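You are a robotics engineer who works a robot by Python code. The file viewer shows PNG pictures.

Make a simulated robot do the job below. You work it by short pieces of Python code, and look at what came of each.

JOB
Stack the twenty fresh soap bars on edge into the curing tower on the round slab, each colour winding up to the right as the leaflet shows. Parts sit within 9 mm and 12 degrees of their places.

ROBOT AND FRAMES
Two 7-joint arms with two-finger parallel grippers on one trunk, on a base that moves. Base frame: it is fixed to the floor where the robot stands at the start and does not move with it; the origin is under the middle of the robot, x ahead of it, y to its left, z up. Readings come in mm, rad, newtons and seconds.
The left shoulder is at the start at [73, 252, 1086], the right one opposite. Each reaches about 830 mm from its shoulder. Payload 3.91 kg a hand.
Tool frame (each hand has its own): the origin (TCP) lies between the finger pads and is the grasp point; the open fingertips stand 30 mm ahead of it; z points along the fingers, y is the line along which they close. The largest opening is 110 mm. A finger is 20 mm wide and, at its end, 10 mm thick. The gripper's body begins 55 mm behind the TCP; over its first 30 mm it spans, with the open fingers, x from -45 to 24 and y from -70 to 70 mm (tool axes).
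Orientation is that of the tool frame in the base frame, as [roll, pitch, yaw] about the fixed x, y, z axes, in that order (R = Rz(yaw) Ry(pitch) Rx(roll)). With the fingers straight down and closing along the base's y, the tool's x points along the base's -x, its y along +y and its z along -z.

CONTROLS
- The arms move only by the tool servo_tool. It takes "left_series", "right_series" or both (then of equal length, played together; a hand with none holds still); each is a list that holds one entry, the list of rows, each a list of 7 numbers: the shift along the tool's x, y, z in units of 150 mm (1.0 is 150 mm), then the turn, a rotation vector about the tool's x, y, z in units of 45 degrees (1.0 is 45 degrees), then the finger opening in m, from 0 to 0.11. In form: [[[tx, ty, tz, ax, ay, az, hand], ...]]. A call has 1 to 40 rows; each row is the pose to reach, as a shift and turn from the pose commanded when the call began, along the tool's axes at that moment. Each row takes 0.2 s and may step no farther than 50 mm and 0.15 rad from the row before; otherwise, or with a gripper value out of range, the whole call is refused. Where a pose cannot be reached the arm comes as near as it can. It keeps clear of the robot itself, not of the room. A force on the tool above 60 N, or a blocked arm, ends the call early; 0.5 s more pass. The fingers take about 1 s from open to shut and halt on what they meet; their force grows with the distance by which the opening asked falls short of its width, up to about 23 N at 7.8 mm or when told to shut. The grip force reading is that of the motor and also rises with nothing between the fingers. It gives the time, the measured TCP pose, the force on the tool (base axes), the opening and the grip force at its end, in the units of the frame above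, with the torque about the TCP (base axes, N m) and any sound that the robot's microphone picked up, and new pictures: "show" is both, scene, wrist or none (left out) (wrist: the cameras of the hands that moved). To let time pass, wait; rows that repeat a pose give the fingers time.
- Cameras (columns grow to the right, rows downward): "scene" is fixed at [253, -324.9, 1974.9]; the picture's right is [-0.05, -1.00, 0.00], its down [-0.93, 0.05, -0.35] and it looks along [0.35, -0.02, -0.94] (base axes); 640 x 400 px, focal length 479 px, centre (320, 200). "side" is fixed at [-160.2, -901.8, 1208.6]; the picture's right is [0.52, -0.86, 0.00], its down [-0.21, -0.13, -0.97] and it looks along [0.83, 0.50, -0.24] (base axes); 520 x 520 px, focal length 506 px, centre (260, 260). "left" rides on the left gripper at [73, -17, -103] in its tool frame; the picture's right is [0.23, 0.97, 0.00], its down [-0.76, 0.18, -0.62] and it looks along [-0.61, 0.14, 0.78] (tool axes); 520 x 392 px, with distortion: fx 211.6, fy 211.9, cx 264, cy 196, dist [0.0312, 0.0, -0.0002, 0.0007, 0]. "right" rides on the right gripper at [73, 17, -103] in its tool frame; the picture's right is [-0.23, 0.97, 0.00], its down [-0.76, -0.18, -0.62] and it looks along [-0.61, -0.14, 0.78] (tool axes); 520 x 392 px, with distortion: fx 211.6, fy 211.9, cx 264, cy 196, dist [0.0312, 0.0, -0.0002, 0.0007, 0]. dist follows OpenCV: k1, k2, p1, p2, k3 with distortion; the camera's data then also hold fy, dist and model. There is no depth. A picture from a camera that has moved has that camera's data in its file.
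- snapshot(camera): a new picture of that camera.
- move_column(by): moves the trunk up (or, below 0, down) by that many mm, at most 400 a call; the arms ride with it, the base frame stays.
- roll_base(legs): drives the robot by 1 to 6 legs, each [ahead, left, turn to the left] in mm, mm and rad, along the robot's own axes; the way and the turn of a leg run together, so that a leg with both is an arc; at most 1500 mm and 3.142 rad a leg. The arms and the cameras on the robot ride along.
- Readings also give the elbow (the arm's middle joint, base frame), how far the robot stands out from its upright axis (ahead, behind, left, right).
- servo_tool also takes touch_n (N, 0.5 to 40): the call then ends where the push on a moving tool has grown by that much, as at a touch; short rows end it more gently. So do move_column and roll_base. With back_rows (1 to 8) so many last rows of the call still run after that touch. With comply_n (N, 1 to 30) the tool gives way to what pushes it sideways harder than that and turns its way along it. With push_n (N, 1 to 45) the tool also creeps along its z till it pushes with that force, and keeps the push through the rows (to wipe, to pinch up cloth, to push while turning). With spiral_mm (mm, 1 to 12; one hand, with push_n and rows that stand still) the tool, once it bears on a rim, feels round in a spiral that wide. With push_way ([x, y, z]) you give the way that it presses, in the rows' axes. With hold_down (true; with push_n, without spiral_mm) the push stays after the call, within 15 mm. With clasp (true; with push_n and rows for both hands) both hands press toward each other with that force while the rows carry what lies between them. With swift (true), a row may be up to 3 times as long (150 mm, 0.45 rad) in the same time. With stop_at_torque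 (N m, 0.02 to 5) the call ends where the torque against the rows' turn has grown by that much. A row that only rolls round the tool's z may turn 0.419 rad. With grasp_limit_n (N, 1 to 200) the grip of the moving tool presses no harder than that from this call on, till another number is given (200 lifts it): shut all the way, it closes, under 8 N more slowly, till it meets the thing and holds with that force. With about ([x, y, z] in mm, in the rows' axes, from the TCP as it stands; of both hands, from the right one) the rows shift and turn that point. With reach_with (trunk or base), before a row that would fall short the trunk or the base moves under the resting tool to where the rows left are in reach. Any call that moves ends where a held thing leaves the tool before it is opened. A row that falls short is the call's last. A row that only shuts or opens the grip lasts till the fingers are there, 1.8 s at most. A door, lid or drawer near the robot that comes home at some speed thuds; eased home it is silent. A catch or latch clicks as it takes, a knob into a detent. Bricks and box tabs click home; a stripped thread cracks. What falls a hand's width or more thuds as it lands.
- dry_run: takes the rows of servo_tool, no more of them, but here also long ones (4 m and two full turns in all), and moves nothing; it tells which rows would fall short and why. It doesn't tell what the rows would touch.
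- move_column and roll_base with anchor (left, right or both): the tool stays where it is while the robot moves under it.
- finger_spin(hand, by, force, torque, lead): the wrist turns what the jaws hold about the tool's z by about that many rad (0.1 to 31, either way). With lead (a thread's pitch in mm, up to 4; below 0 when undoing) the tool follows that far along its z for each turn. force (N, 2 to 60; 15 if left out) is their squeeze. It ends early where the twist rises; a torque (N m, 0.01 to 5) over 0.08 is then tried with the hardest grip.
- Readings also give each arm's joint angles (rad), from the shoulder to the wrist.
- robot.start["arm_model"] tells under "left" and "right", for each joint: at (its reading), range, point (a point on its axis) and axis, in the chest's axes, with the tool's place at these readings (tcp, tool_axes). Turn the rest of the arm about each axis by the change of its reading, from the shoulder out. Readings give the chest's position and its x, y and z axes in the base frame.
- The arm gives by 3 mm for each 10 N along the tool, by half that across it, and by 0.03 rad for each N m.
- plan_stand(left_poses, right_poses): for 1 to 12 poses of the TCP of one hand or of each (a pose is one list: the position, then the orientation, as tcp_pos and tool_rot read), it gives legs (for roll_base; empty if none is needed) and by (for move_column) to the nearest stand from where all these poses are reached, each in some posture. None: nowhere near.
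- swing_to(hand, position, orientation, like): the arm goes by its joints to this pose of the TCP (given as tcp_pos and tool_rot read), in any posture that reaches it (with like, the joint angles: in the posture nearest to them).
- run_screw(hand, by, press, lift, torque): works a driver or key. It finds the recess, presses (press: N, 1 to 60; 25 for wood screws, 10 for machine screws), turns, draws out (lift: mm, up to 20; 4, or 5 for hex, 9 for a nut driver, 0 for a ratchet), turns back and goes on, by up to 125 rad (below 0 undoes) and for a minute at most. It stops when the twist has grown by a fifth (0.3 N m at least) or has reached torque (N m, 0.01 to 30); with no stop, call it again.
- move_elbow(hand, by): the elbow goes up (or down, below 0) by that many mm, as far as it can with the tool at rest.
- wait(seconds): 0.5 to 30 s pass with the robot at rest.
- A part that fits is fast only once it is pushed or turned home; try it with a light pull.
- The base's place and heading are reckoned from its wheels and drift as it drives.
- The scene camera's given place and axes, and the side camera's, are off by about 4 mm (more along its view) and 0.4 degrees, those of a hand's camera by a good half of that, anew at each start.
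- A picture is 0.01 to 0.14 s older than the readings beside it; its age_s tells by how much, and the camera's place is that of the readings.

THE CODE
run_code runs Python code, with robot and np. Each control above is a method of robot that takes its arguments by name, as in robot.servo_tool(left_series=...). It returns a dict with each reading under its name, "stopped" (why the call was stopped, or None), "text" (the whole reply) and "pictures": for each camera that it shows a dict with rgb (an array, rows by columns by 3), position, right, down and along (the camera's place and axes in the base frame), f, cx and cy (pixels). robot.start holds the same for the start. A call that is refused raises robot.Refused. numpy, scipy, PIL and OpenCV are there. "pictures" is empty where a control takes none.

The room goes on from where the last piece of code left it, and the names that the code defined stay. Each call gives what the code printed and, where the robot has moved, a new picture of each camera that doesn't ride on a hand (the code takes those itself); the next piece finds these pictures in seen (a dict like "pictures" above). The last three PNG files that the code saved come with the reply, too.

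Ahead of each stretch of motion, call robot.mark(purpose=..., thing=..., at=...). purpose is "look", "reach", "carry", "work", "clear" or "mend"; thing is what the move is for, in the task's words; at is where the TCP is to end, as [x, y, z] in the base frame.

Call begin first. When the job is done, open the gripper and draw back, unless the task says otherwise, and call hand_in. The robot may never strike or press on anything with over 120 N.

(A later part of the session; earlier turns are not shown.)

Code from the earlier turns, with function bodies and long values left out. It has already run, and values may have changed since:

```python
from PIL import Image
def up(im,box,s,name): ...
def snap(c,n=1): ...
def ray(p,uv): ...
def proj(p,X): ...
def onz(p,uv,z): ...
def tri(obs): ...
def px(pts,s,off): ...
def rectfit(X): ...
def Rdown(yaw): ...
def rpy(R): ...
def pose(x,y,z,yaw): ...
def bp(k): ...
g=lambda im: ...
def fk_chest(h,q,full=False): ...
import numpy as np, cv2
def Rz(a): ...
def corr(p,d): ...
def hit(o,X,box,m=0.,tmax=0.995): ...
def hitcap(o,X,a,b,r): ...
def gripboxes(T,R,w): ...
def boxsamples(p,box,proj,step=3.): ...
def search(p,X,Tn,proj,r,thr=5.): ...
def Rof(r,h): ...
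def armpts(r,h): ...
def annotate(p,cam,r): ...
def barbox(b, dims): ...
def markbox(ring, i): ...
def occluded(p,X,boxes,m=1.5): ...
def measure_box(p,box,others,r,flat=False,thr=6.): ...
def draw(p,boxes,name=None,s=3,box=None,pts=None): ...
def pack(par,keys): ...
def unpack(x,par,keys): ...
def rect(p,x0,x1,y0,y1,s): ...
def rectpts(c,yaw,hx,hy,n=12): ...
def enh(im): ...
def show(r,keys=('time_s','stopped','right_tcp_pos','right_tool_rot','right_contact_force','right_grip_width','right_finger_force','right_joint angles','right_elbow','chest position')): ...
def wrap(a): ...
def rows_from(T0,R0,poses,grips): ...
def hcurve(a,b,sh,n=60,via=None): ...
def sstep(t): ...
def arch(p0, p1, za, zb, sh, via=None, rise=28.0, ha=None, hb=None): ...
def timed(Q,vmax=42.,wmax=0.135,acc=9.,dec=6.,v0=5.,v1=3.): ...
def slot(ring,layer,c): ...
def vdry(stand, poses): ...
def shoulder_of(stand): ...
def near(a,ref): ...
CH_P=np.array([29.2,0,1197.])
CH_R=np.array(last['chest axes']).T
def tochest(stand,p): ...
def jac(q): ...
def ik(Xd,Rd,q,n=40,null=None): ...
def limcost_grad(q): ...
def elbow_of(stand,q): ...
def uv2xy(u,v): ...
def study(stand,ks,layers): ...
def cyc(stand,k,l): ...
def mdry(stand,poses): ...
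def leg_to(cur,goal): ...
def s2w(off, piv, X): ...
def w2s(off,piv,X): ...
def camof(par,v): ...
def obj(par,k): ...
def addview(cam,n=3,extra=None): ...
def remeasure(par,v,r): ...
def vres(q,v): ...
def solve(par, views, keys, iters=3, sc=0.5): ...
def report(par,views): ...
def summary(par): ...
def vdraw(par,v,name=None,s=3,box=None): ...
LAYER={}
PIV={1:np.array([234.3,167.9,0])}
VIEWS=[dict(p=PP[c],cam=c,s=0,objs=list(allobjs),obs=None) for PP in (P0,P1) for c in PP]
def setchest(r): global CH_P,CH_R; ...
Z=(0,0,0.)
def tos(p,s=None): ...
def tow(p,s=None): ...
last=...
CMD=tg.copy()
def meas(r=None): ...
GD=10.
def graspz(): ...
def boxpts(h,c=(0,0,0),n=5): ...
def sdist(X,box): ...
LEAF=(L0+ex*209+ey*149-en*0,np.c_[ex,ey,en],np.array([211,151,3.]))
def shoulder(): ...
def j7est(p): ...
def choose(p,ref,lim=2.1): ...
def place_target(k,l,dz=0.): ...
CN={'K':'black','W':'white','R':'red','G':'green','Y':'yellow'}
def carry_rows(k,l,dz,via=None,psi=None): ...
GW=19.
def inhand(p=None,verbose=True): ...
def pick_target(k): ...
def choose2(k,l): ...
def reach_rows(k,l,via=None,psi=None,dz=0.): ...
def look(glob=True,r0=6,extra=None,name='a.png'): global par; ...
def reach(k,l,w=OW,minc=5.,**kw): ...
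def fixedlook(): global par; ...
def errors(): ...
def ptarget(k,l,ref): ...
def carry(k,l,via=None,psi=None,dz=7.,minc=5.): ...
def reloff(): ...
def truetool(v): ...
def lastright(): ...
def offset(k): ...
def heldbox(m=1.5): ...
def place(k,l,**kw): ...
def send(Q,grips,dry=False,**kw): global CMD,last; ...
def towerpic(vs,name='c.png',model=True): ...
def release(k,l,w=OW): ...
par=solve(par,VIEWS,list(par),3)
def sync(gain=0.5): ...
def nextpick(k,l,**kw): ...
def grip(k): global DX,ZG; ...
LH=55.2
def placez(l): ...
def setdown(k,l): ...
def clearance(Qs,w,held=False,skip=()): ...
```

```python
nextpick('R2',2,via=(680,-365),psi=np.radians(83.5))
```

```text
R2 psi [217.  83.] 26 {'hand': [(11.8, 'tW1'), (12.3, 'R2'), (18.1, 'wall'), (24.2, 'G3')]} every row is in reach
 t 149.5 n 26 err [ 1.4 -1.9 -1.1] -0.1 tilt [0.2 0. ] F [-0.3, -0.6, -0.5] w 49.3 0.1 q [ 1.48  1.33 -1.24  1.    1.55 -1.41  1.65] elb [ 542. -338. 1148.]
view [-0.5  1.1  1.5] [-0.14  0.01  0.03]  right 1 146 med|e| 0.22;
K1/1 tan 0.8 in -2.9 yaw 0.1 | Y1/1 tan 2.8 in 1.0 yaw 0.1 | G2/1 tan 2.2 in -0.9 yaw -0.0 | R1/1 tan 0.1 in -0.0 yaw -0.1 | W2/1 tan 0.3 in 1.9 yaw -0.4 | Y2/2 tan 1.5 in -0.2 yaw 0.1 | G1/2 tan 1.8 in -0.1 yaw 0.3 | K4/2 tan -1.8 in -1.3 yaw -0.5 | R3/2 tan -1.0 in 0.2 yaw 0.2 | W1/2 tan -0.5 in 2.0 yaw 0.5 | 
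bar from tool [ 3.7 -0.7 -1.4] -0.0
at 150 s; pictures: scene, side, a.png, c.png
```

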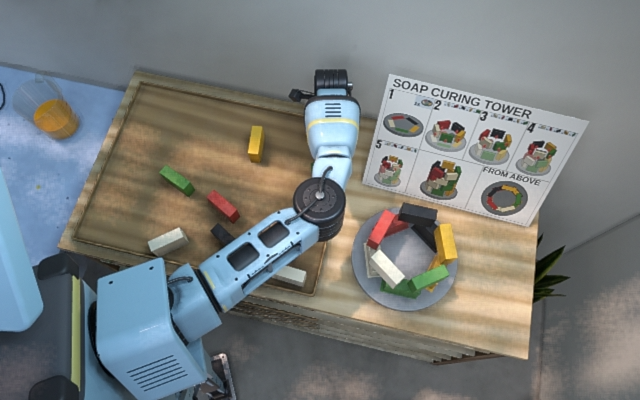

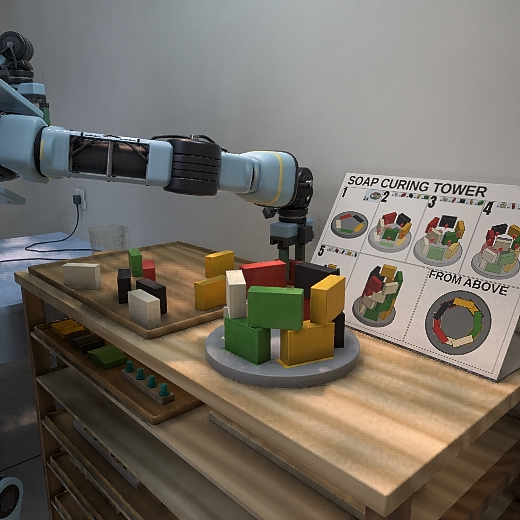

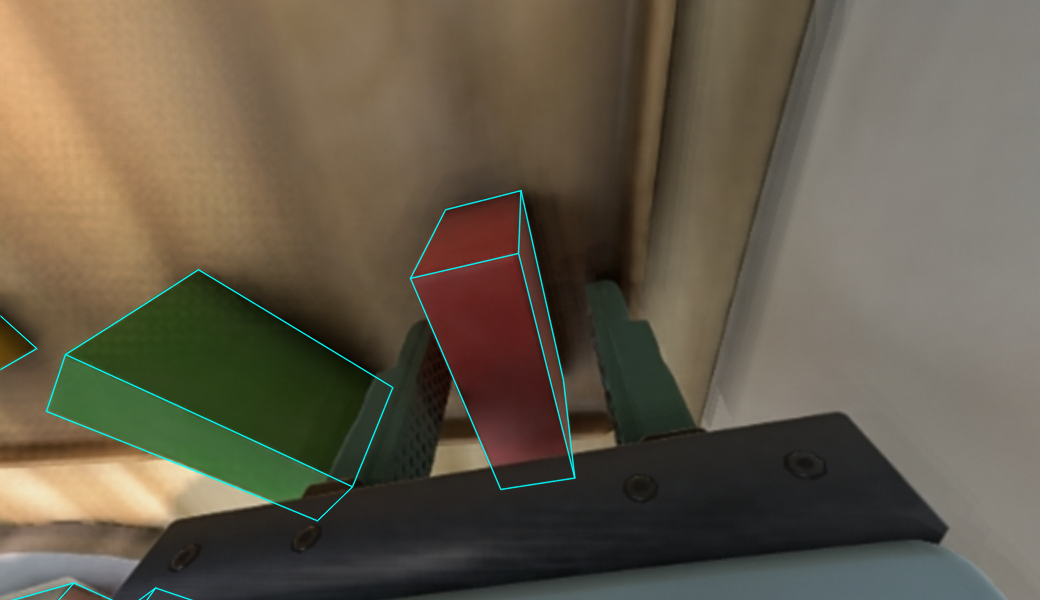

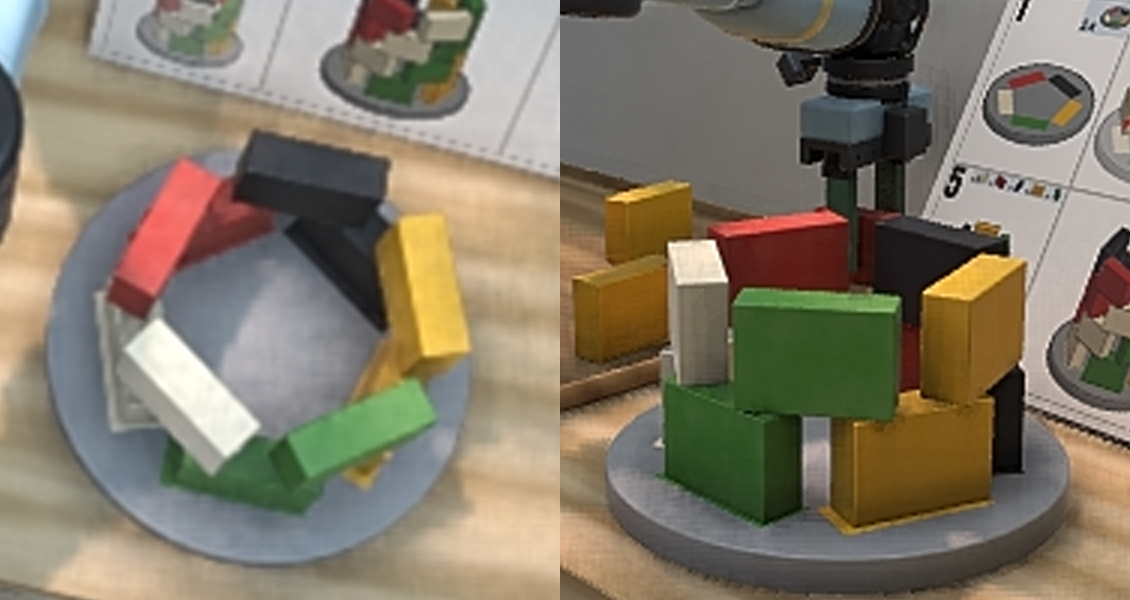

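```python
place('R2',2,via=(680,-375))
```

```text
t 150.6 n 1 err [ 1.2 -0.  -0. ] -0.1 tilt [0.2 0.2] F [0.7, 0.7, -0.2] w 25.7 18.2 q [ 1.48  1.33 -1.24  1.01  1.55 -1.41  1.65] elb [ 538. -338. 1145.]
R2 psi [ 83. 181.] 22 {'hand': [(17.6, 'wall'), (22.5, 'tR3'), (23.1, 'tW1'), (35.4, 'G3')], 'bar': [(8.0, 'tR3'), (8.0, 'tW1'), (40.6, 'G3'), (53.8, 'leaf')]} every row is in reach
 t 155.4 n 22 err [ 0.1  0.2 -0.2] -0.2 tilt [-0.1  0. ] F [1.0, 0.0, -1.0] w 25.7 18.1 q [ 1.87  2.38 -1.42  1.86  1.66 -1.65 -0.24] elb [ 217. -364. 1205.]
view [ 0.1  1.1 -0.1] [ 0.01  0.03 -0.01]  right 1 641 med|e| 0.24;
seen error [0.7 0.1 0.5]
 t 157.4 n 9 err [-0.8 -0.   4.4] -0.3 tilt [-0.1 -0. ] F [-0.1, -0.4, -0.4] w 25.7 18.8 q [ 1.88  2.39 -1.44  1.87  1.65 -1.63 -0.24] elb [ 217. -372. 1203.]
   ['stopped in row 7 (right hand): the force']
contact at -0.8
at 157 s; pictures: scene, side, b.png
```

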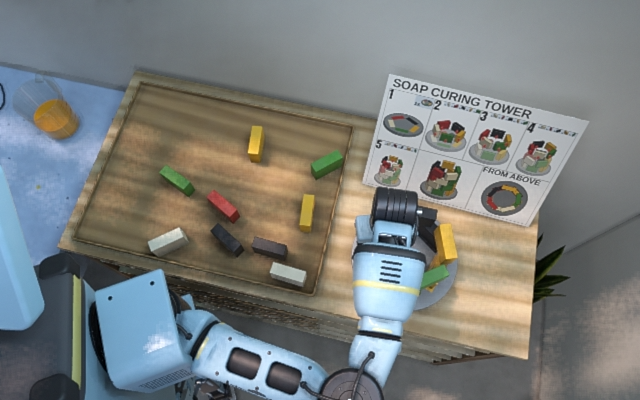

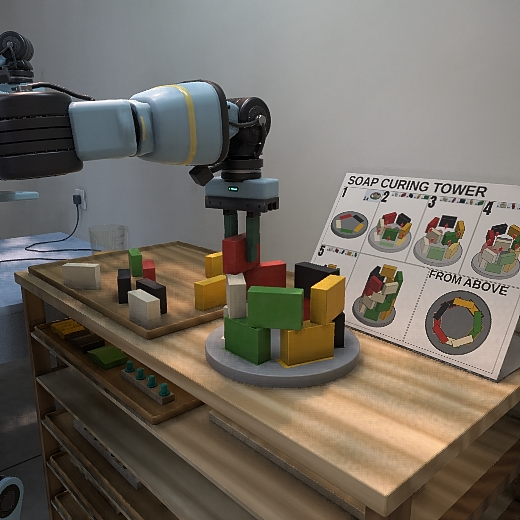

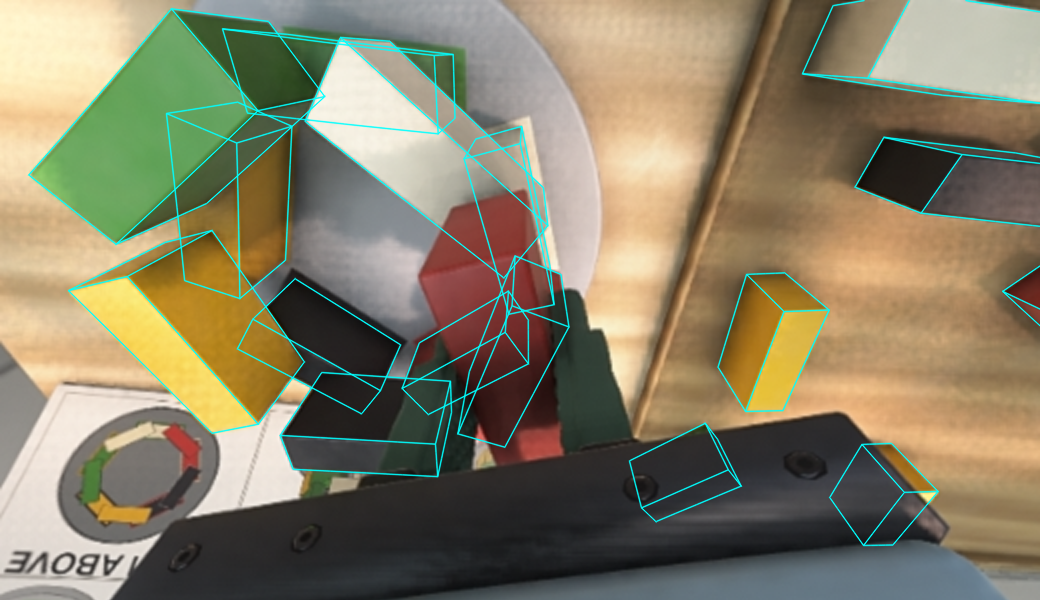

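```python
release('R2',2); look(name=None); errors(); sync()
def vdry2(shw,h,dzs,poses):
    # pretend that the shoulder stands at shw with heading h, dzs higher
    sh=shoulder(); h0=last['robot x, y, heading'][2]; Q=np.array(poses,float).copy()
    Q[:,:2]=sh+(Q[:,:2]-shw)@Rz(h0-h)[:2,:2].T; Q[:,2]-=dzs; Q[:,3]+=h0-h
    lead=np.array([CMD+[0,0,70,0],[700,-300,1060,np.radians(150)]])
    return send(np.vstack([lead,Q]),50,True)['text']
def cyc2(shw,k,l):
    b=par[k]; az=np.arctan2(*(b[:2]-shw)[::-1]); p=near(b[2],az+np.pi+0.6); s_=slot(par['ring'],l,k[0]); az=np.arctan2(*(s_[:2]-shw)[::-1]); q=near(s_[2],az+np.pi+0.6)
    z=placez(l); C=hcurve(b[:2],s_[:2],shw,5)
    return [[b[0],b[1],990,p],[b[0],b[1],911,p],[b[0],b[1],990,p],[*C[2],z+82,(p+q)/2],[s_[0],s_[1],z+82,q],[s_[0],s_[1],z,q],[s_[0],s_[1],z+72,q],[*C[2],z+72,(p+q)/2]]
for shw,h,dzs in [((235,-115),5,0),((235,-115),5,55)]:
    for seq in [[('G3',2),('Y4',2),('K3',2)],[('W4',2),('G4',3)],[('Y3',3),('W3',3)],[('K2',3),('R4',3)]]:
        try: print(dzs,seq,vdry2(np.array(shw,float),np.radians(h),dzs,sum([cyc2(np.array(shw,float),k,l) for k,l in seq],[])))
        except Exception as e: print(seq,'ERR',e)
print(last['trunk travel left (down, up)'],last['robot x, y, heading'],shoulder())
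```

```text
t 157.9 n 1 err [-0.9 -0.  -0.1] -0.1 tilt [-0.1 -0. ] F [-0.1, 0.1, -0.1] w 49.7 0.1 q [ 1.88  2.39 -1.44  1.87  1.65 -1.63 -0.24] elb [ 217. -372. 1203.]
view [ 0.8 -0.1  0.4] [ 0.   -0.02 -0.07]  right 1 699 med|e| 0.24;
K1/1 tan 0.8 in -2.9 yaw 0.1 | Y1/1 tan 2.8 in 1.0 yaw 0.1 | G2/1 tan 2.2 in -0.9 yaw -0.0 | R1/1 tan 0.1 in -0.0 yaw -0.1 | W2/1 tan 0.3 in 1.9 yaw -0.4 | Y2/2 tan 1.4 in -0.3 yaw 0.2 | G1/2 tan 1.9 in -0.0 yaw 0.2 | K4/2 tan -1.7 in -1.4 yaw -0.4 | R3/2 tan -1.1 in 0.2 yaw 0.2 | W1/2 tan -0.4 in 2.0 yaw 0.5 | R2/3 tan 1.1 in -0.1 yaw -0.4 | 
0 [('G3', 2), ('Y4', 2), ('K3', 2)] every row is in reach
0 [('W4', 2), ('G4', 3)] right hand would fall short: row 15, 16, 17, 18 (row 15: joint 1, 6 at its end (1 is at the shoulder); short by 210.0 mm and 0.279 rad; another posture of the arm reaches the last pose; with reach_with the robot looks for a place from which the rows are in reach)
0 [('Y3', 3), ('W3', 3)] right hand would fall short: row 15, 16, 17, 18 (row 15: joint 1, 6 at its end (1 is at the shoulder); short by 290.0 mm and 1.518 rad; another posture of the arm reaches the last pose; with reach_with the robot looks for a place from which the rows are in reach)
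0 [('K2', 3), ('R4', 3)] every row is in reach
55 [('G3', 2), ('Y4', 2), ('K3', 2)] every row is in reach
55 [('W4', 2), ('G4', 3)] every row is in reach
55 [('Y3', 3), ('W3', 3)] every row is in reach
55 [('K2', 3), ('R4', 3)] every row is in reach
[-442.0, 72.0] [234.5, 168.0, 0.298] [355.71 -63.72]
at 158 s; pictures: scene, side
```

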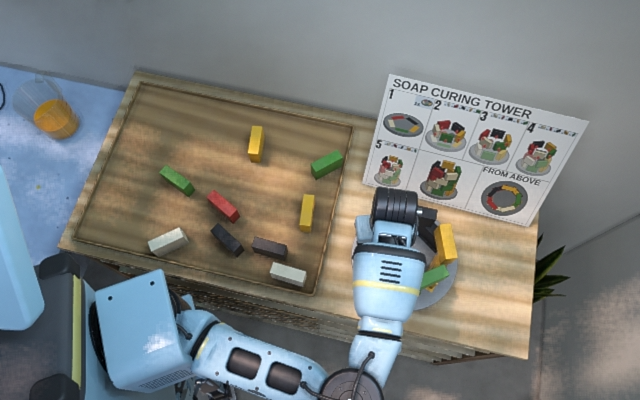

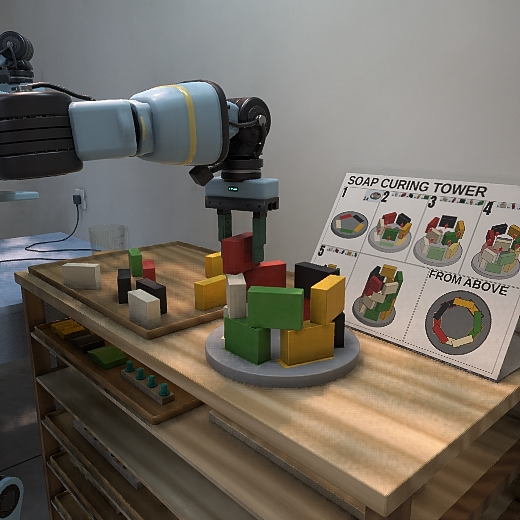

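```python
tg=np.array([815,-175,1010,np.radians(133)])
Q=timed(arch(CMD,tg,CMD[2]+GD+38,1010,shoulder(),None,rise=22,ha=120,hb=0)); c=clearance(Q,50); d=send(Q,50,True)['text']; print(len(Q),c,d)
assert c['hand'][0][0]>8 and d.startswith('every')
robot.mark(purpose='clear',thing='red soap bar',at=[float(v) for v in tg[:3]])
send(Q,50); assert not last['stopped']
robot.mark(purpose='reach',thing='green soap bar',at=[float(v) for v in pick_target('G3')[:3]])
last=robot.move_column(by=60); show(last); print(last['trunk travel left (down, up)'])
cur=np.array(last['robot x, y, heading']); rel=Rz(cur[2])[:2,:2].T@(shoulder()-cur[:2]); print(rel,armpts(last,'right')[1])
hA=np.radians(2.); shA=tos(np.array([240,-118,0,0.]))[:2]; Ast=np.r_[shA-Rz(hA)[:2,:2]@rel,hA]; leg=leg_to(cur,Ast); print(Ast,leg, 'u,v',Ast[0]*.961-Ast[1]*.276,Ast[0]*.276+Ast[1]*.961)
assert Ast[0]*.961-Ast[1]*.276<180
last=robot.roll_base(legs=[leg]); show(last); print(last['robot x, y, heading'],shoulder(),last['left_tcp_pos'])
```

```text
18 {'hand': [(12.1, 'tR2'), (24.2, 'tR3'), (25.7, 'tW1'), (59.9, 'Y3')]} every row is in reach
 t 162.0 n 18 err [0.2 1.2 1.1] -0.2 tilt [-0.2 -0. ] F [0.6, -0.4, -0.3] w 49.7 0.0 q [ 1.55  1.29 -1.04  1.67  1.48 -1.74  1.46] elb [ 553. -330. 1153.]
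{'time_s': 163.3, 'stopped': None, 'right_tcp_pos': [815.3, -173.8, 1067.5], 'right_tool_rot': [3.141, -0.002, 2.322], 'right_contact_force': [-0.6, 0.2, -0.1], 'right_grip_width': 49.7, 'right_finger_force': 0.1, 'right_joint angles': [1.121, 1.087, -0.658, 1.52, 1.265, -1.888, 1.37], 'right_elbow': [550.1, -304.7, 1170.6], 'chest position': [228.2, 161.4, 1253.1]}
[-502.0, 12.0]
[  10.95 -256.51] [ 320.28  -73.99 1249.6 ]
[216.07 139.22   0.03] [-23.009226155090122, -25.40648298493795, -0.2630934149601134] u,v 169.221258184409 193.4218936094253
{'time_s': 165.2, 'stopped': None, 'right_tcp_pos': [692.2, -340.1, 1069.4], 'right_tool_rot': [-3.14, 0.003, 2.065], 'right_contact_force': [-0.5, -0.1, -0.2], 'right_grip_width': 49.7, 'right_finger_force': 0.1, 'right_joint angles': [1.127, 1.087, -0.66, 1.52, 1.264, -1.895, 1.37], 'right_elbow': [403.7, -395.6, 1173.8], 'chest position': [209.5, 135.1, 1254.4]}
[216.0, 135.8, 0.039] [ 238.54 -115.99] [711.7, 186.3, 1289.3]
at 165 s; pictures: scene, side
```

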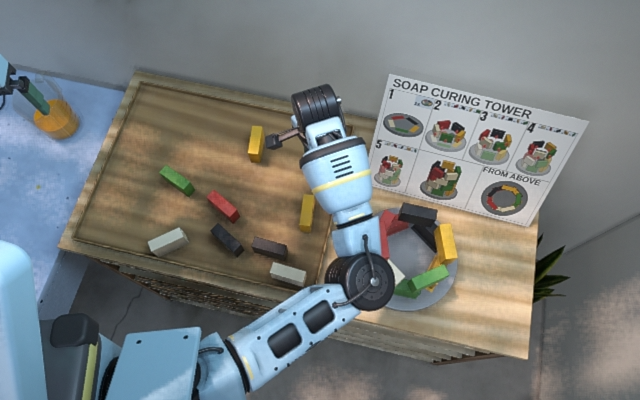

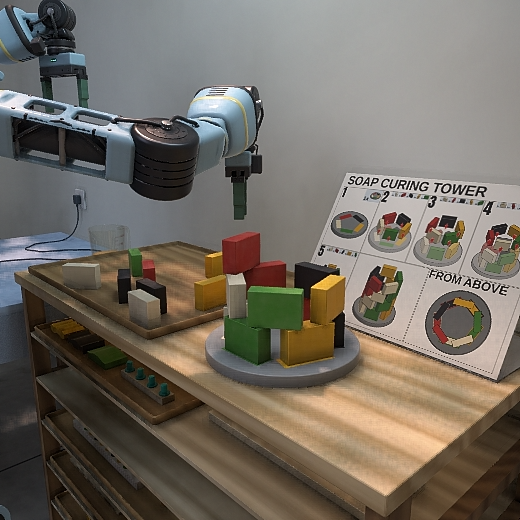

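```python
CMD=np.r_[last['right_tcp_pos'],2.065]; CMD=meas(); print(CMD,Rof(last,'right')[:,2])
PIV[2]=np.array([216.,135.8,0]); o=par['o1']; par['o2']=np.r_[(s2w(o,PIV[1],PIV[2])-PIV[2])[:2],o[2]]; STAND=2; print(par['o2'])
new=[addview(c) for c in ['right','left']]
for r_ in [8,5,3,2]:
    for v in new: remeasure(par,v,r_)
    par=solve(par,new,['o2'],4,max(.5,r_/3)); print(par['o2'][:2],np.degrees(par['o2'][2]))
par=solve(par,VIEWS,list(par),3); summary(par); report(par,new)
Image.fromarray(np.vstack([vdraw(par,v,None,2,(0,0,520,280)) for v in new])).save('a.png')
print(pick_target('G3'),np.degrees(pick_target('G3')[3]))
```

```text
[ 692.2  -340.1  1069.4     2.06] [ 0. -0. -1.]
[ 2.08 -1.41  0.01]
[ 0.89 -2.79] 0.2902387405316038
[ 1.07 -2.71] 0.26615030169243387
[ 1.06 -2.8 ] 0.27954590001662133
[ 1.09 -2.88] 0.29246694943913576
c_scene [-3.94 -2.21 -8.66] [-0.09  0.23  0.01]
c_side [ 4.2  -0.42  0.04] [-0.16 -0.21  0.11]
c_left [-0.11  1.53  1.75] [-0.09 -0.13  0.19]
c_right [ 3.6  -0.91 -0.79] [0.02 0.09 0.17]
o1 [ 1.97 -1.23] 0.439
o2 [ 1.47 -2.62] 0.294
[77.17 25.39 54.15] [865.95] [ 514.67 -537.94    2.86   76.55  881.13   84.2    32.11] 163.82605768407737
  right 2 410 med|e| 0.23;  left 2 139 med|e| 0.11;
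[ 752.14 -367.98  910.1    -1.1 ] -62.74771053918802
at 165 s; pictures: a.png
```

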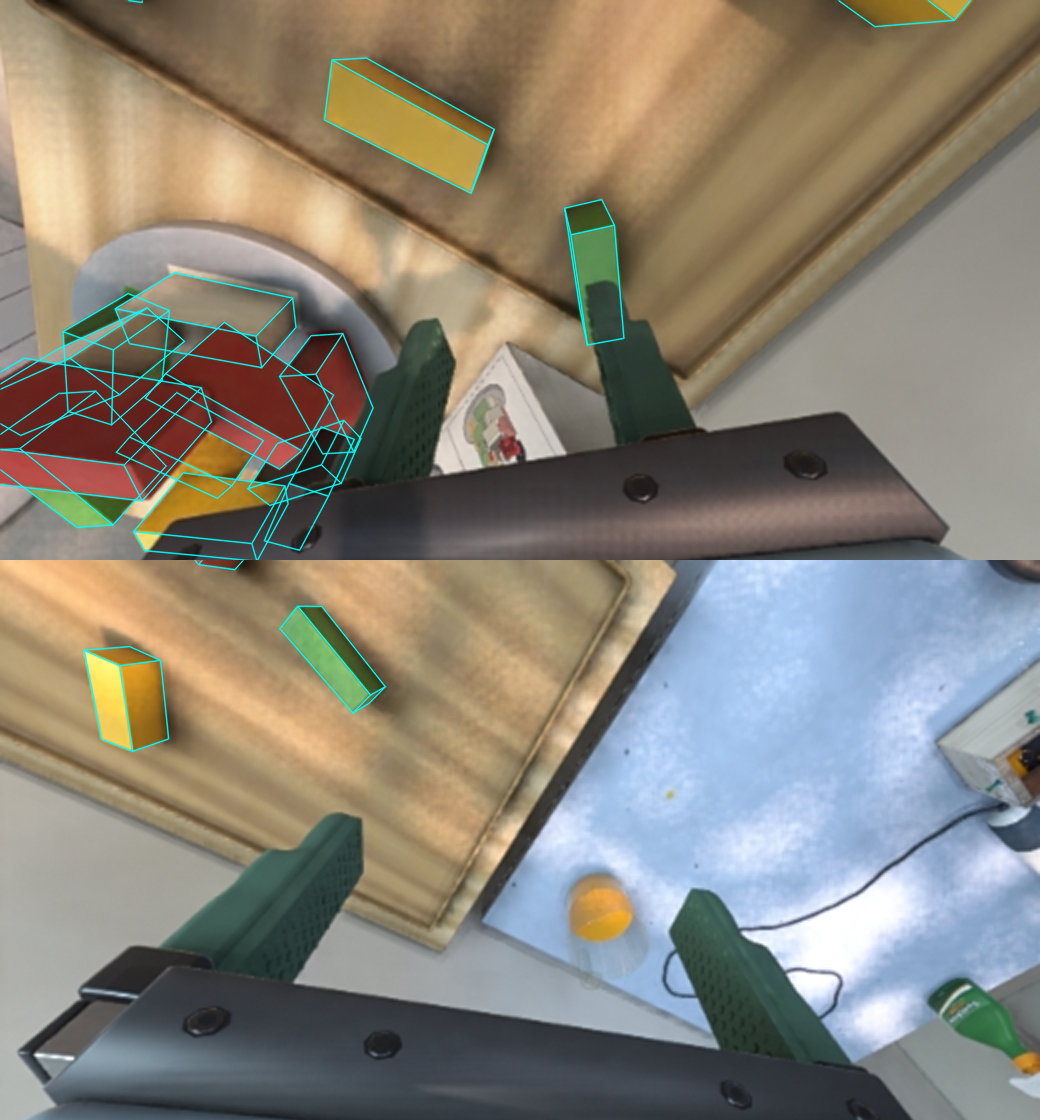

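```python
def armclear(Q):
    setchest(last); q=np.array(last['right_joint angles']); out=[]; obs={k:obj(par,'t'+k) for k in LAYER}; obs['leaf']=LEAF
    for p in Q:
        q,e=ik(*tochest(Z,p),q,8); pts=CH_P+jac(q)[3]@CH_R.T
        t=np.linspace(0,1,12)[:,None]; X=np.vstack([pts[3]+(pts[5]-pts[3])*t,pts[1]+(pts[3]-pts[1])*t]); rad=np.r_[72,72,55,55,55,62,65,65,65,62,55,55,[55]*12]
        out.append(min(((sdist(X,b)-rad).min(),k) for k,b in obs.items()))
    return round(float(min(out)[0]),1),min(out)[1],pts[3].round()
_clear=clearance
def clearance(Qs,w,held=False,skip=()):
    c=_clear(Qs,w,held,skip); c['arm']=armclear(Qs); assert c['arm'][0]>12,c; return c
tg=pick_target('G3'); tg[3]=near(tg[3],CMD[3])
t=np.linspace(0,1,200); f=sstep(t/0.65)[:,None]; Pth=CMD*(1-f)+tg*f; Pth[:,2]=CMD[2]+(tg[2]-CMD[2])*t
Q=timed(Pth); c=clearance(Q,50); d=send(Q,50,True)['text']; print(len(Q),c,d)
assert c['hand'][0][0]>8 and d.startswith('every')
robot.mark(purpose='reach',thing='green soap bar',at=[float(v) for v in tg[:3]])
send(Q,50); look(); offset('G3')
```

```text
11 {'hand': [(12.3, 'G3'), (62.1, 'leaf'), (65.7, 'Y4'), (109.2, 'Y3')], 'arm': (54.8, 'R2', array([ 445., -345., 1122.]))} every row is in reach
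 t 167.6 n 11 err [-1.   1.5 -0.7] -0.0 tilt [0.2 0. ] F [-0.8, -0.4, -0.1] w 49.7 0.1 q [ 1.08  0.86 -0.8   1.    1.1  -1.54  1.12] elb [ 445. -348. 1125.]
view [0.1 0.8 0.2] [-0.    0.08 -0.03]  right 2 159 med|e| 0.28;
bar from tool [-0.4 -0.1 -0.4] -0.2
at 168 s; pictures: scene, side, a.png
```

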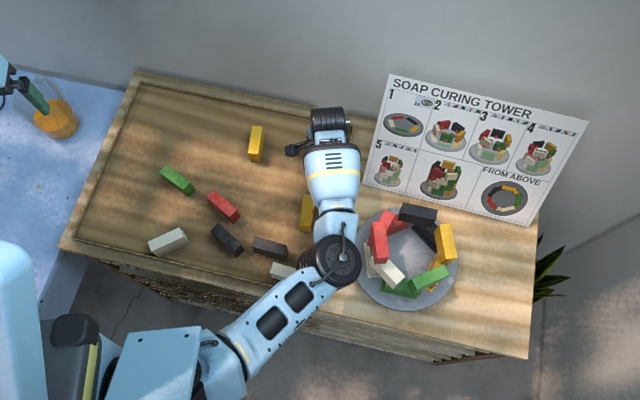

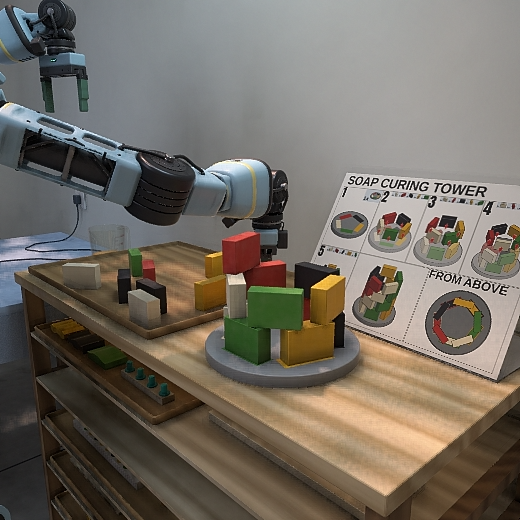

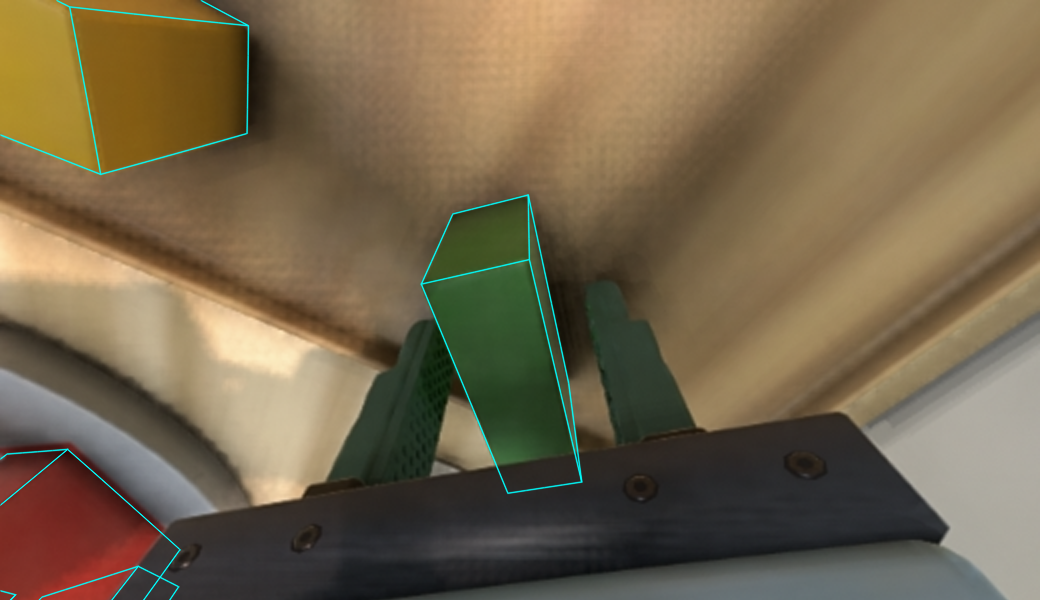

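```python
def carry(k,l,via=None,psi=None,dz=7.,minc=5.):
    ref=choose(place_target(k,l),CMD[3])[3] if psi is None else psi
    tg=ptarget(k,l,ref); tg[2]+=dz
    H=LH; za=graspz()+H+6; zb=max(za,placez(l)+(H+6 if any(x==l for x in LAYER.values()) else 25))
    L=np.linalg.norm(tg[:2]-CMD[:2]); dc=np.linalg.norm(tos(np.r_[par['ring'][:2],0,0])[:2]-CMD[:2]); free=max(dc-150,50)  # way before the tower's rim
    za=max(za,zb-0.9*free)
    Q=timed(arch(CMD,tg,za,zb,shoulder(),via,rise=22,ha=0,hb=max(L-free,0)))
    c=clearance(Q,25,True); d=send(Q,GW,True)['text']; print(k,'psi',np.degrees([CMD[3],Q[-1,3]]).round(),len(Q),c,d)
    assert c['hand'][0][0]>=minc and c['bar'][0][0]>=minc and d.startswith('every')
    robot.mark(purpose='carry',thing=CN[k[0]]+' soap bar',at=[float(v) for v in tg[:3]-[0,0,dz]])
    r=send(Q,GW); assert not r['stopped'] and last['right_grip_width']>21
def reach_rows(k,l,via=None,psi=None,dz=0.):
    tg=choose2(k,l)
    if psi is not None: tg[3]=near(tg[3],psi)
    za=CMD[2]+GD+30+8; zb=graspz()+GD+30+8
    L=np.linalg.norm(tg[:2]-CMD[:2]); dc=np.linalg.norm(tos(np.r_[par['ring'][:2],0,0])[:2]-tg[:2]); free=max(dc-140,50)
    zb=max(zb,za-0.9*free)
    return timed(arch(CMD,tg,za,zb,shoulder(),via,rise=24,ha=max(L-free,0),hb=0))
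place('G3',2); release('G3',2); look(name=None); nextpick('Y4',2)
```

```text
t 168.7 n 1 err [-1.   1.7 -0.4] 0.1 tilt [ 0.1 -0. ] F [-0.2, -0.4, 1.0] w 25.6 18.2 q [ 1.08  0.86 -0.8   1.    1.1  -1.54  1.12] elb [ 445. -348. 1125.]
G3 psi [117. 145.] 21 {'hand': [(22.1, 'tG1'), (22.8, 'tY2'), (56.6, 'tR2'), (67.6, 'leaf')], 'bar': [(7.7, 'tG1'), (7.7, 'tY2'), (30.8, 'tR2'), (44.4, 'leaf')], 'arm': (54.8, 'R2', array([ 210., -444., 1310.]))} every row is in reach
 t 173.2 n 21 err [ 1.7 -0.3  2.4] -0.0 tilt [0.  0.1] F [0.1, 0.1, -1.7] w 25.6 18.2 q [ 0.96  1.85 -1.14  1.36  1.84 -1.3   0.16] elb [ 208. -444. 1309.]
view [ 0.4  0.4 -1.3] [-0.06  0.03  0.01]  right 2 311 med|e| 0.26;
seen error [0.6 0.4 1.8]
 t 175.5 n 9 err [-0.2  0.   4.5] -0.0 tilt [0.  0.1] F [0.8, -0.4, -0.5] w 25.6 18.3 q [ 0.96  1.85 -1.17  1.36  1.84 -1.28  0.15] elb [ 211. -447. 1305.]
   ['stopped in row 9 (right hand): the force']
contact at -0.7
 t 176.1 n 1 err [-0.2  0.   0. ] -0.0 tilt [0.  0.1] F [0.3, -1.0, 0.3] w 49.4 0.0 q [ 0.96  1.85 -1.17  1.36  1.84 -1.28  0.15] elb [ 211. -447. 1305.]
view [-0.3  0.7 -0.9] [-0.   -0.06 -0.01]  right 2 378 med|e| 0.28;
Y4 psi [146. 170.] 20 {'hand': [(11.5, 'tG3'), (12.3, 'Y4'), (23.5, 'tG1'), (25.9, 'tY2')], 'arm': (54.3, 'R2', array([ 342., -418., 1156.]))} every row is in reach
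 t 180.5 n 20 err [ 1.8  0.2 -0.9] -0.3 tilt [-0.3 -0.2] F [-0.1, 0.2, 0.2] w 49.4 0.1 q [ 0.8   1.23 -0.87  1.72  1.26 -1.42  0.63] elb [ 342. -419. 1157.]
view [ 1.8  1.5 -1. ] [-0.08 -0.03 -0.17]  right 2 122 med|e| 0.37;
K1/1 tan 0.8 in -2.9 yaw 0.1 | Y1/1 tan 2.8 in 1.0 yaw 0.1 | G2/1 tan 2.2 in -0.9 yaw -0.0 | R1/1 tan 0.1 in 0.0 yaw -0.1 | W2/1 tan 0.4 in 1.9 yaw -0.3 | Y2/2 tan 1.4 in -0.2 yaw 0.2 | G1/2 tan 1.9 in -0.0 yaw 0.2 | K4/2 tan -1.7 in -1.4 yaw -0.4 | R3/2 tan -0.9 in 0.3 yaw 0.1 | W1/2 tan -0.4 in 2.2 yaw 0.3 | R2/3 tan -0.3 in 0.4 yaw -0.8 | G3/3 tan -0.0 in -0.7 yaw -0.3 | 
bar from tool [ 3.  -2.5  0.8] 0.2
at 180 s; pictures: scene, side, b.png, a.png, c.png
```

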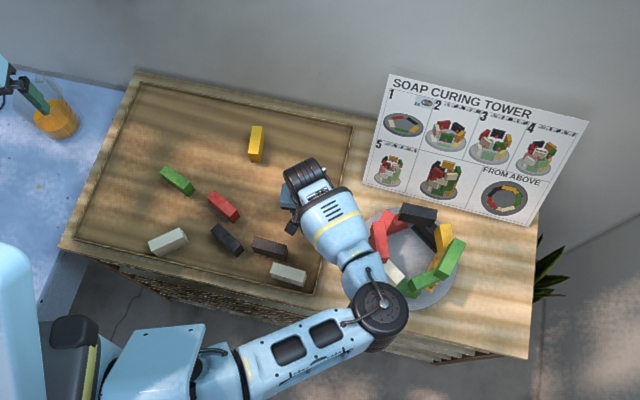

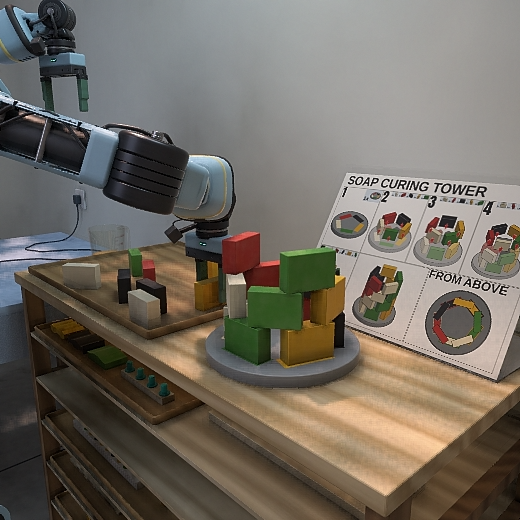

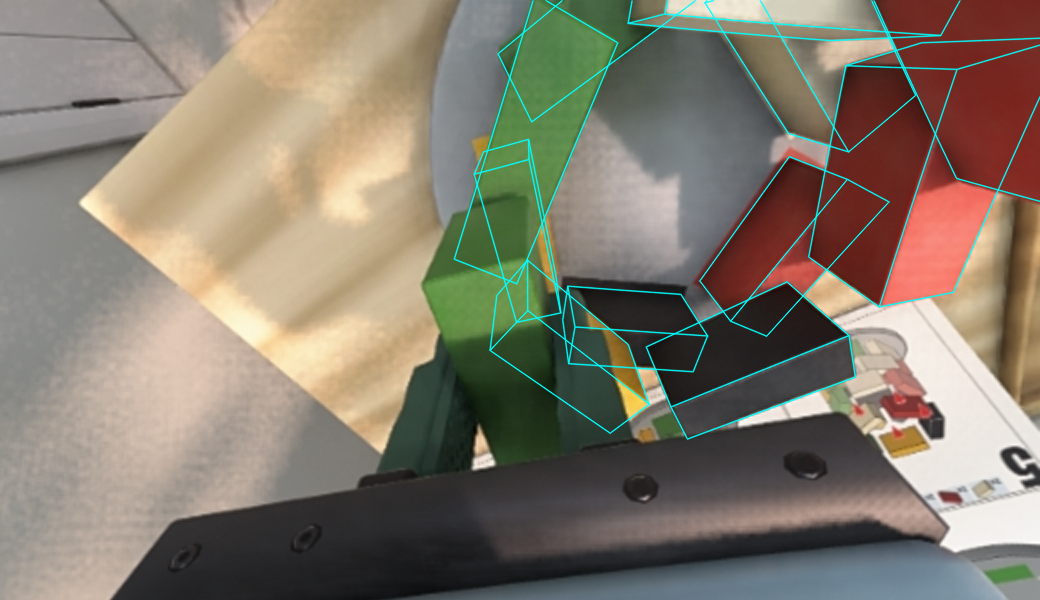

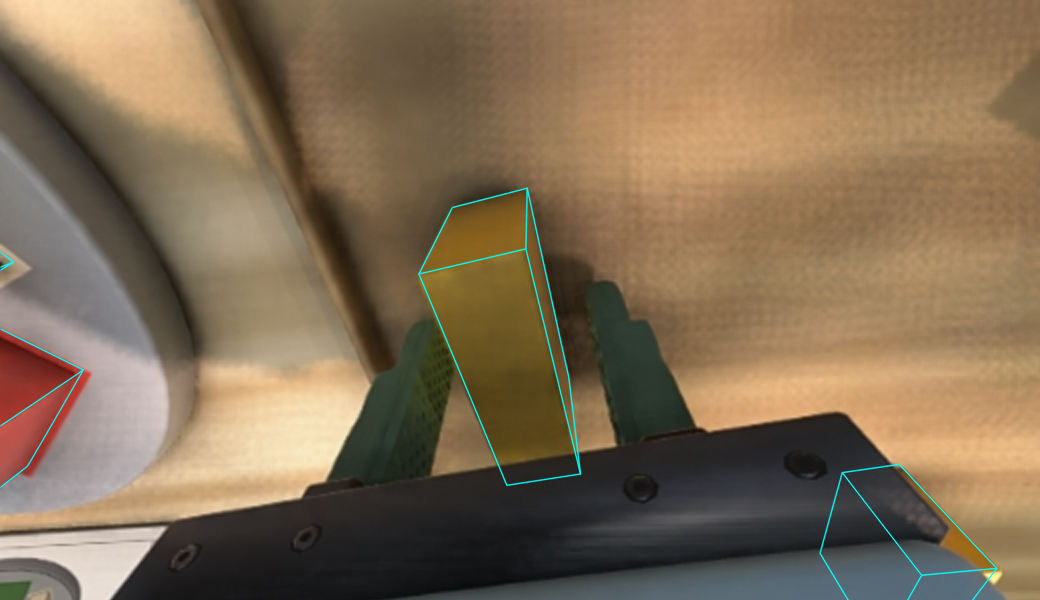

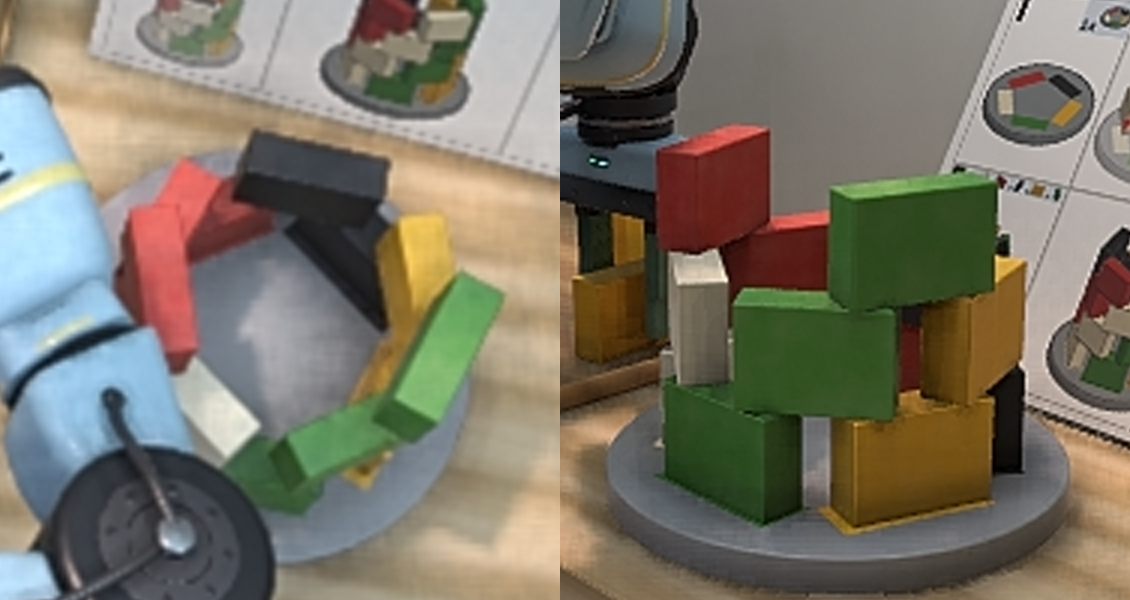

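```python
def setdown(k,l):
    tg=ptarget(k,l,CMD[3]); m=meas(); e=(truetool(lastright())-m)*0.8+(m-CMD)*0.4; print('seen error',e[:3].round(1)); tg[:2]-=np.clip(e[:2],-2.5,2.5); z0=tg[2]
    zs=tg[2]-0.7*(m-CMD)[2]+np.array([4.,2.2,.9,-.3,-1.4,-2.5,-3.6,-4.7,-5.8,-6.9]); zs=zs[zs<CMD[2]-.5]; Q=np.tile(tg,(len(zs),1)); Q[:,2]=zs
    r=send(Q,GW,touch_n=3.); 
    if r['stopped']: CMD[2]=meas()[2]
    print('contact at',(meas()[2]-z0).round(1)); assert r['stopped'] and 'as much as was asked' in r['stopped'] and abs(meas()[2]-z0)<3
place('Y4',2); release('Y4',2,46); look(name=None); nextpick('K3',2,w=46)
```

```text
t 181.5 n 1 err [ 1.7  0.2 -1. ] -0.3 tilt [-0.3 -0.2] F [-0.6, -0.4, 0.1] w 25.7 18.6 q [ 0.8   1.23 -0.87  1.72  1.26 -1.42  0.63] elb [ 342. -419. 1157.]
Y4 psi [170. 217.] 20 {'hand': [(21.3, 'tK4'), (22.2, 'tY2'), (41.7, 'tG3'), (47.5, 'tR2')], 'bar': [(7.1, 'tK4'), (7.1, 'tY2'), (15.6, 'tG3'), (29.1, 'tR2')], 'arm': (56.8, 'R2', array([ 288., -447., 1241.]))} every row is in reach
 t 186.0 n 20 err [-0.4  0.  -0.3] -0.3 tilt [0.2 0.1] F [0.3, 0.2, -0.8] w 25.7 18.7 q [ 0.86  1.54 -0.72  1.1   1.56 -1.54 -1.06] elb [ 285. -448. 1243.]
view [0.7 1.3 0.1] [-0.09 -0.07 -0.05]  right 2 302 med|e| 0.17;
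seen error [0.6 0.8 0.6]
 t 187.6 n 10 err [-0.1 -1.   7.1] -0.3 tilt [0.1 0.1] F [0.7, -0.6, 0.9] w 25.7 18.1 q [ 0.85  1.53 -0.72  1.1   1.56 -1.52 -1.06] elb [ 286. -447. 1239.]
   ['stopped in row 6 (right hand): the force']
contact at 0.4
 t 188.2 n 1 err [-0.2 -1.   0. ] -0.3 tilt [0.1 0.1] F [-0.2, 0.6, -0.2] w 45.7 0.1 q [ 0.85  1.53 -0.72  1.1   1.56 -1.52 -1.06] elb [ 286. -447. 1239.]
view [ 1.2 -0.3  0.6] [ 0.04  0.08 -0.06]  right 2 320 med|e| 0.23;
K3 psi [217. 251.] 20 {'hand': [(10.0, 'W4'), (10.0, 'tY4'), (10.3, 'K3'), (23.2, 'tK4')], 'arm': (92.2, 'R2', array([ 321., -427., 1161.]))} every row is in reach
 t 192.5 n 20 err [ 0.5  0.5 -0.2] -0.1 tilt [-0.1 -0.1] F [-0.7, 0.4, 0.3] w 45.7 0.1 q [ 0.7   1.29 -0.93  2.14  1.16 -1.4  -0.4 ] elb [ 321. -427. 1163.]
view [1.5 1.1 1.4] [-0.12 -0.    0.09]  right 2 145 med|e| 0.21;
K1/1 tan 0.8 in -2.9 yaw 0.1 | Y1/1 tan 2.8 in 1.0 yaw 0.1 | G2/1 tan 2.2 in -0.9 yaw -0.0 | R1/1 tan 0.1 in 0.0 yaw -0.1 | W2/1 tan 0.4 in 1.9 yaw -0.3 | Y2/2 tan 1.4 in -0.3 yaw 0.2 | G1/2 tan 1.9 in -0.0 yaw 0.1 | K4/2 tan -1.7 in -1.4 yaw -0.4 | R3/2 tan -1.0 in 0.3 yaw 0.2 | W1/2 tan -0.3 in 2.2 yaw 0.3 | R2/3 tan -0.4 in 0.4 yaw -0.7 | G3/3 tan -0.2 in -0.7 yaw -0.2 | Y4/3 tan -1.1 in 0.1 yaw -0.1 | 
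bar from tool [ 3.2 -0.8 -0.5] 0.2
at 193 s; pictures: scene, side, b.png, a.png, c.png
```

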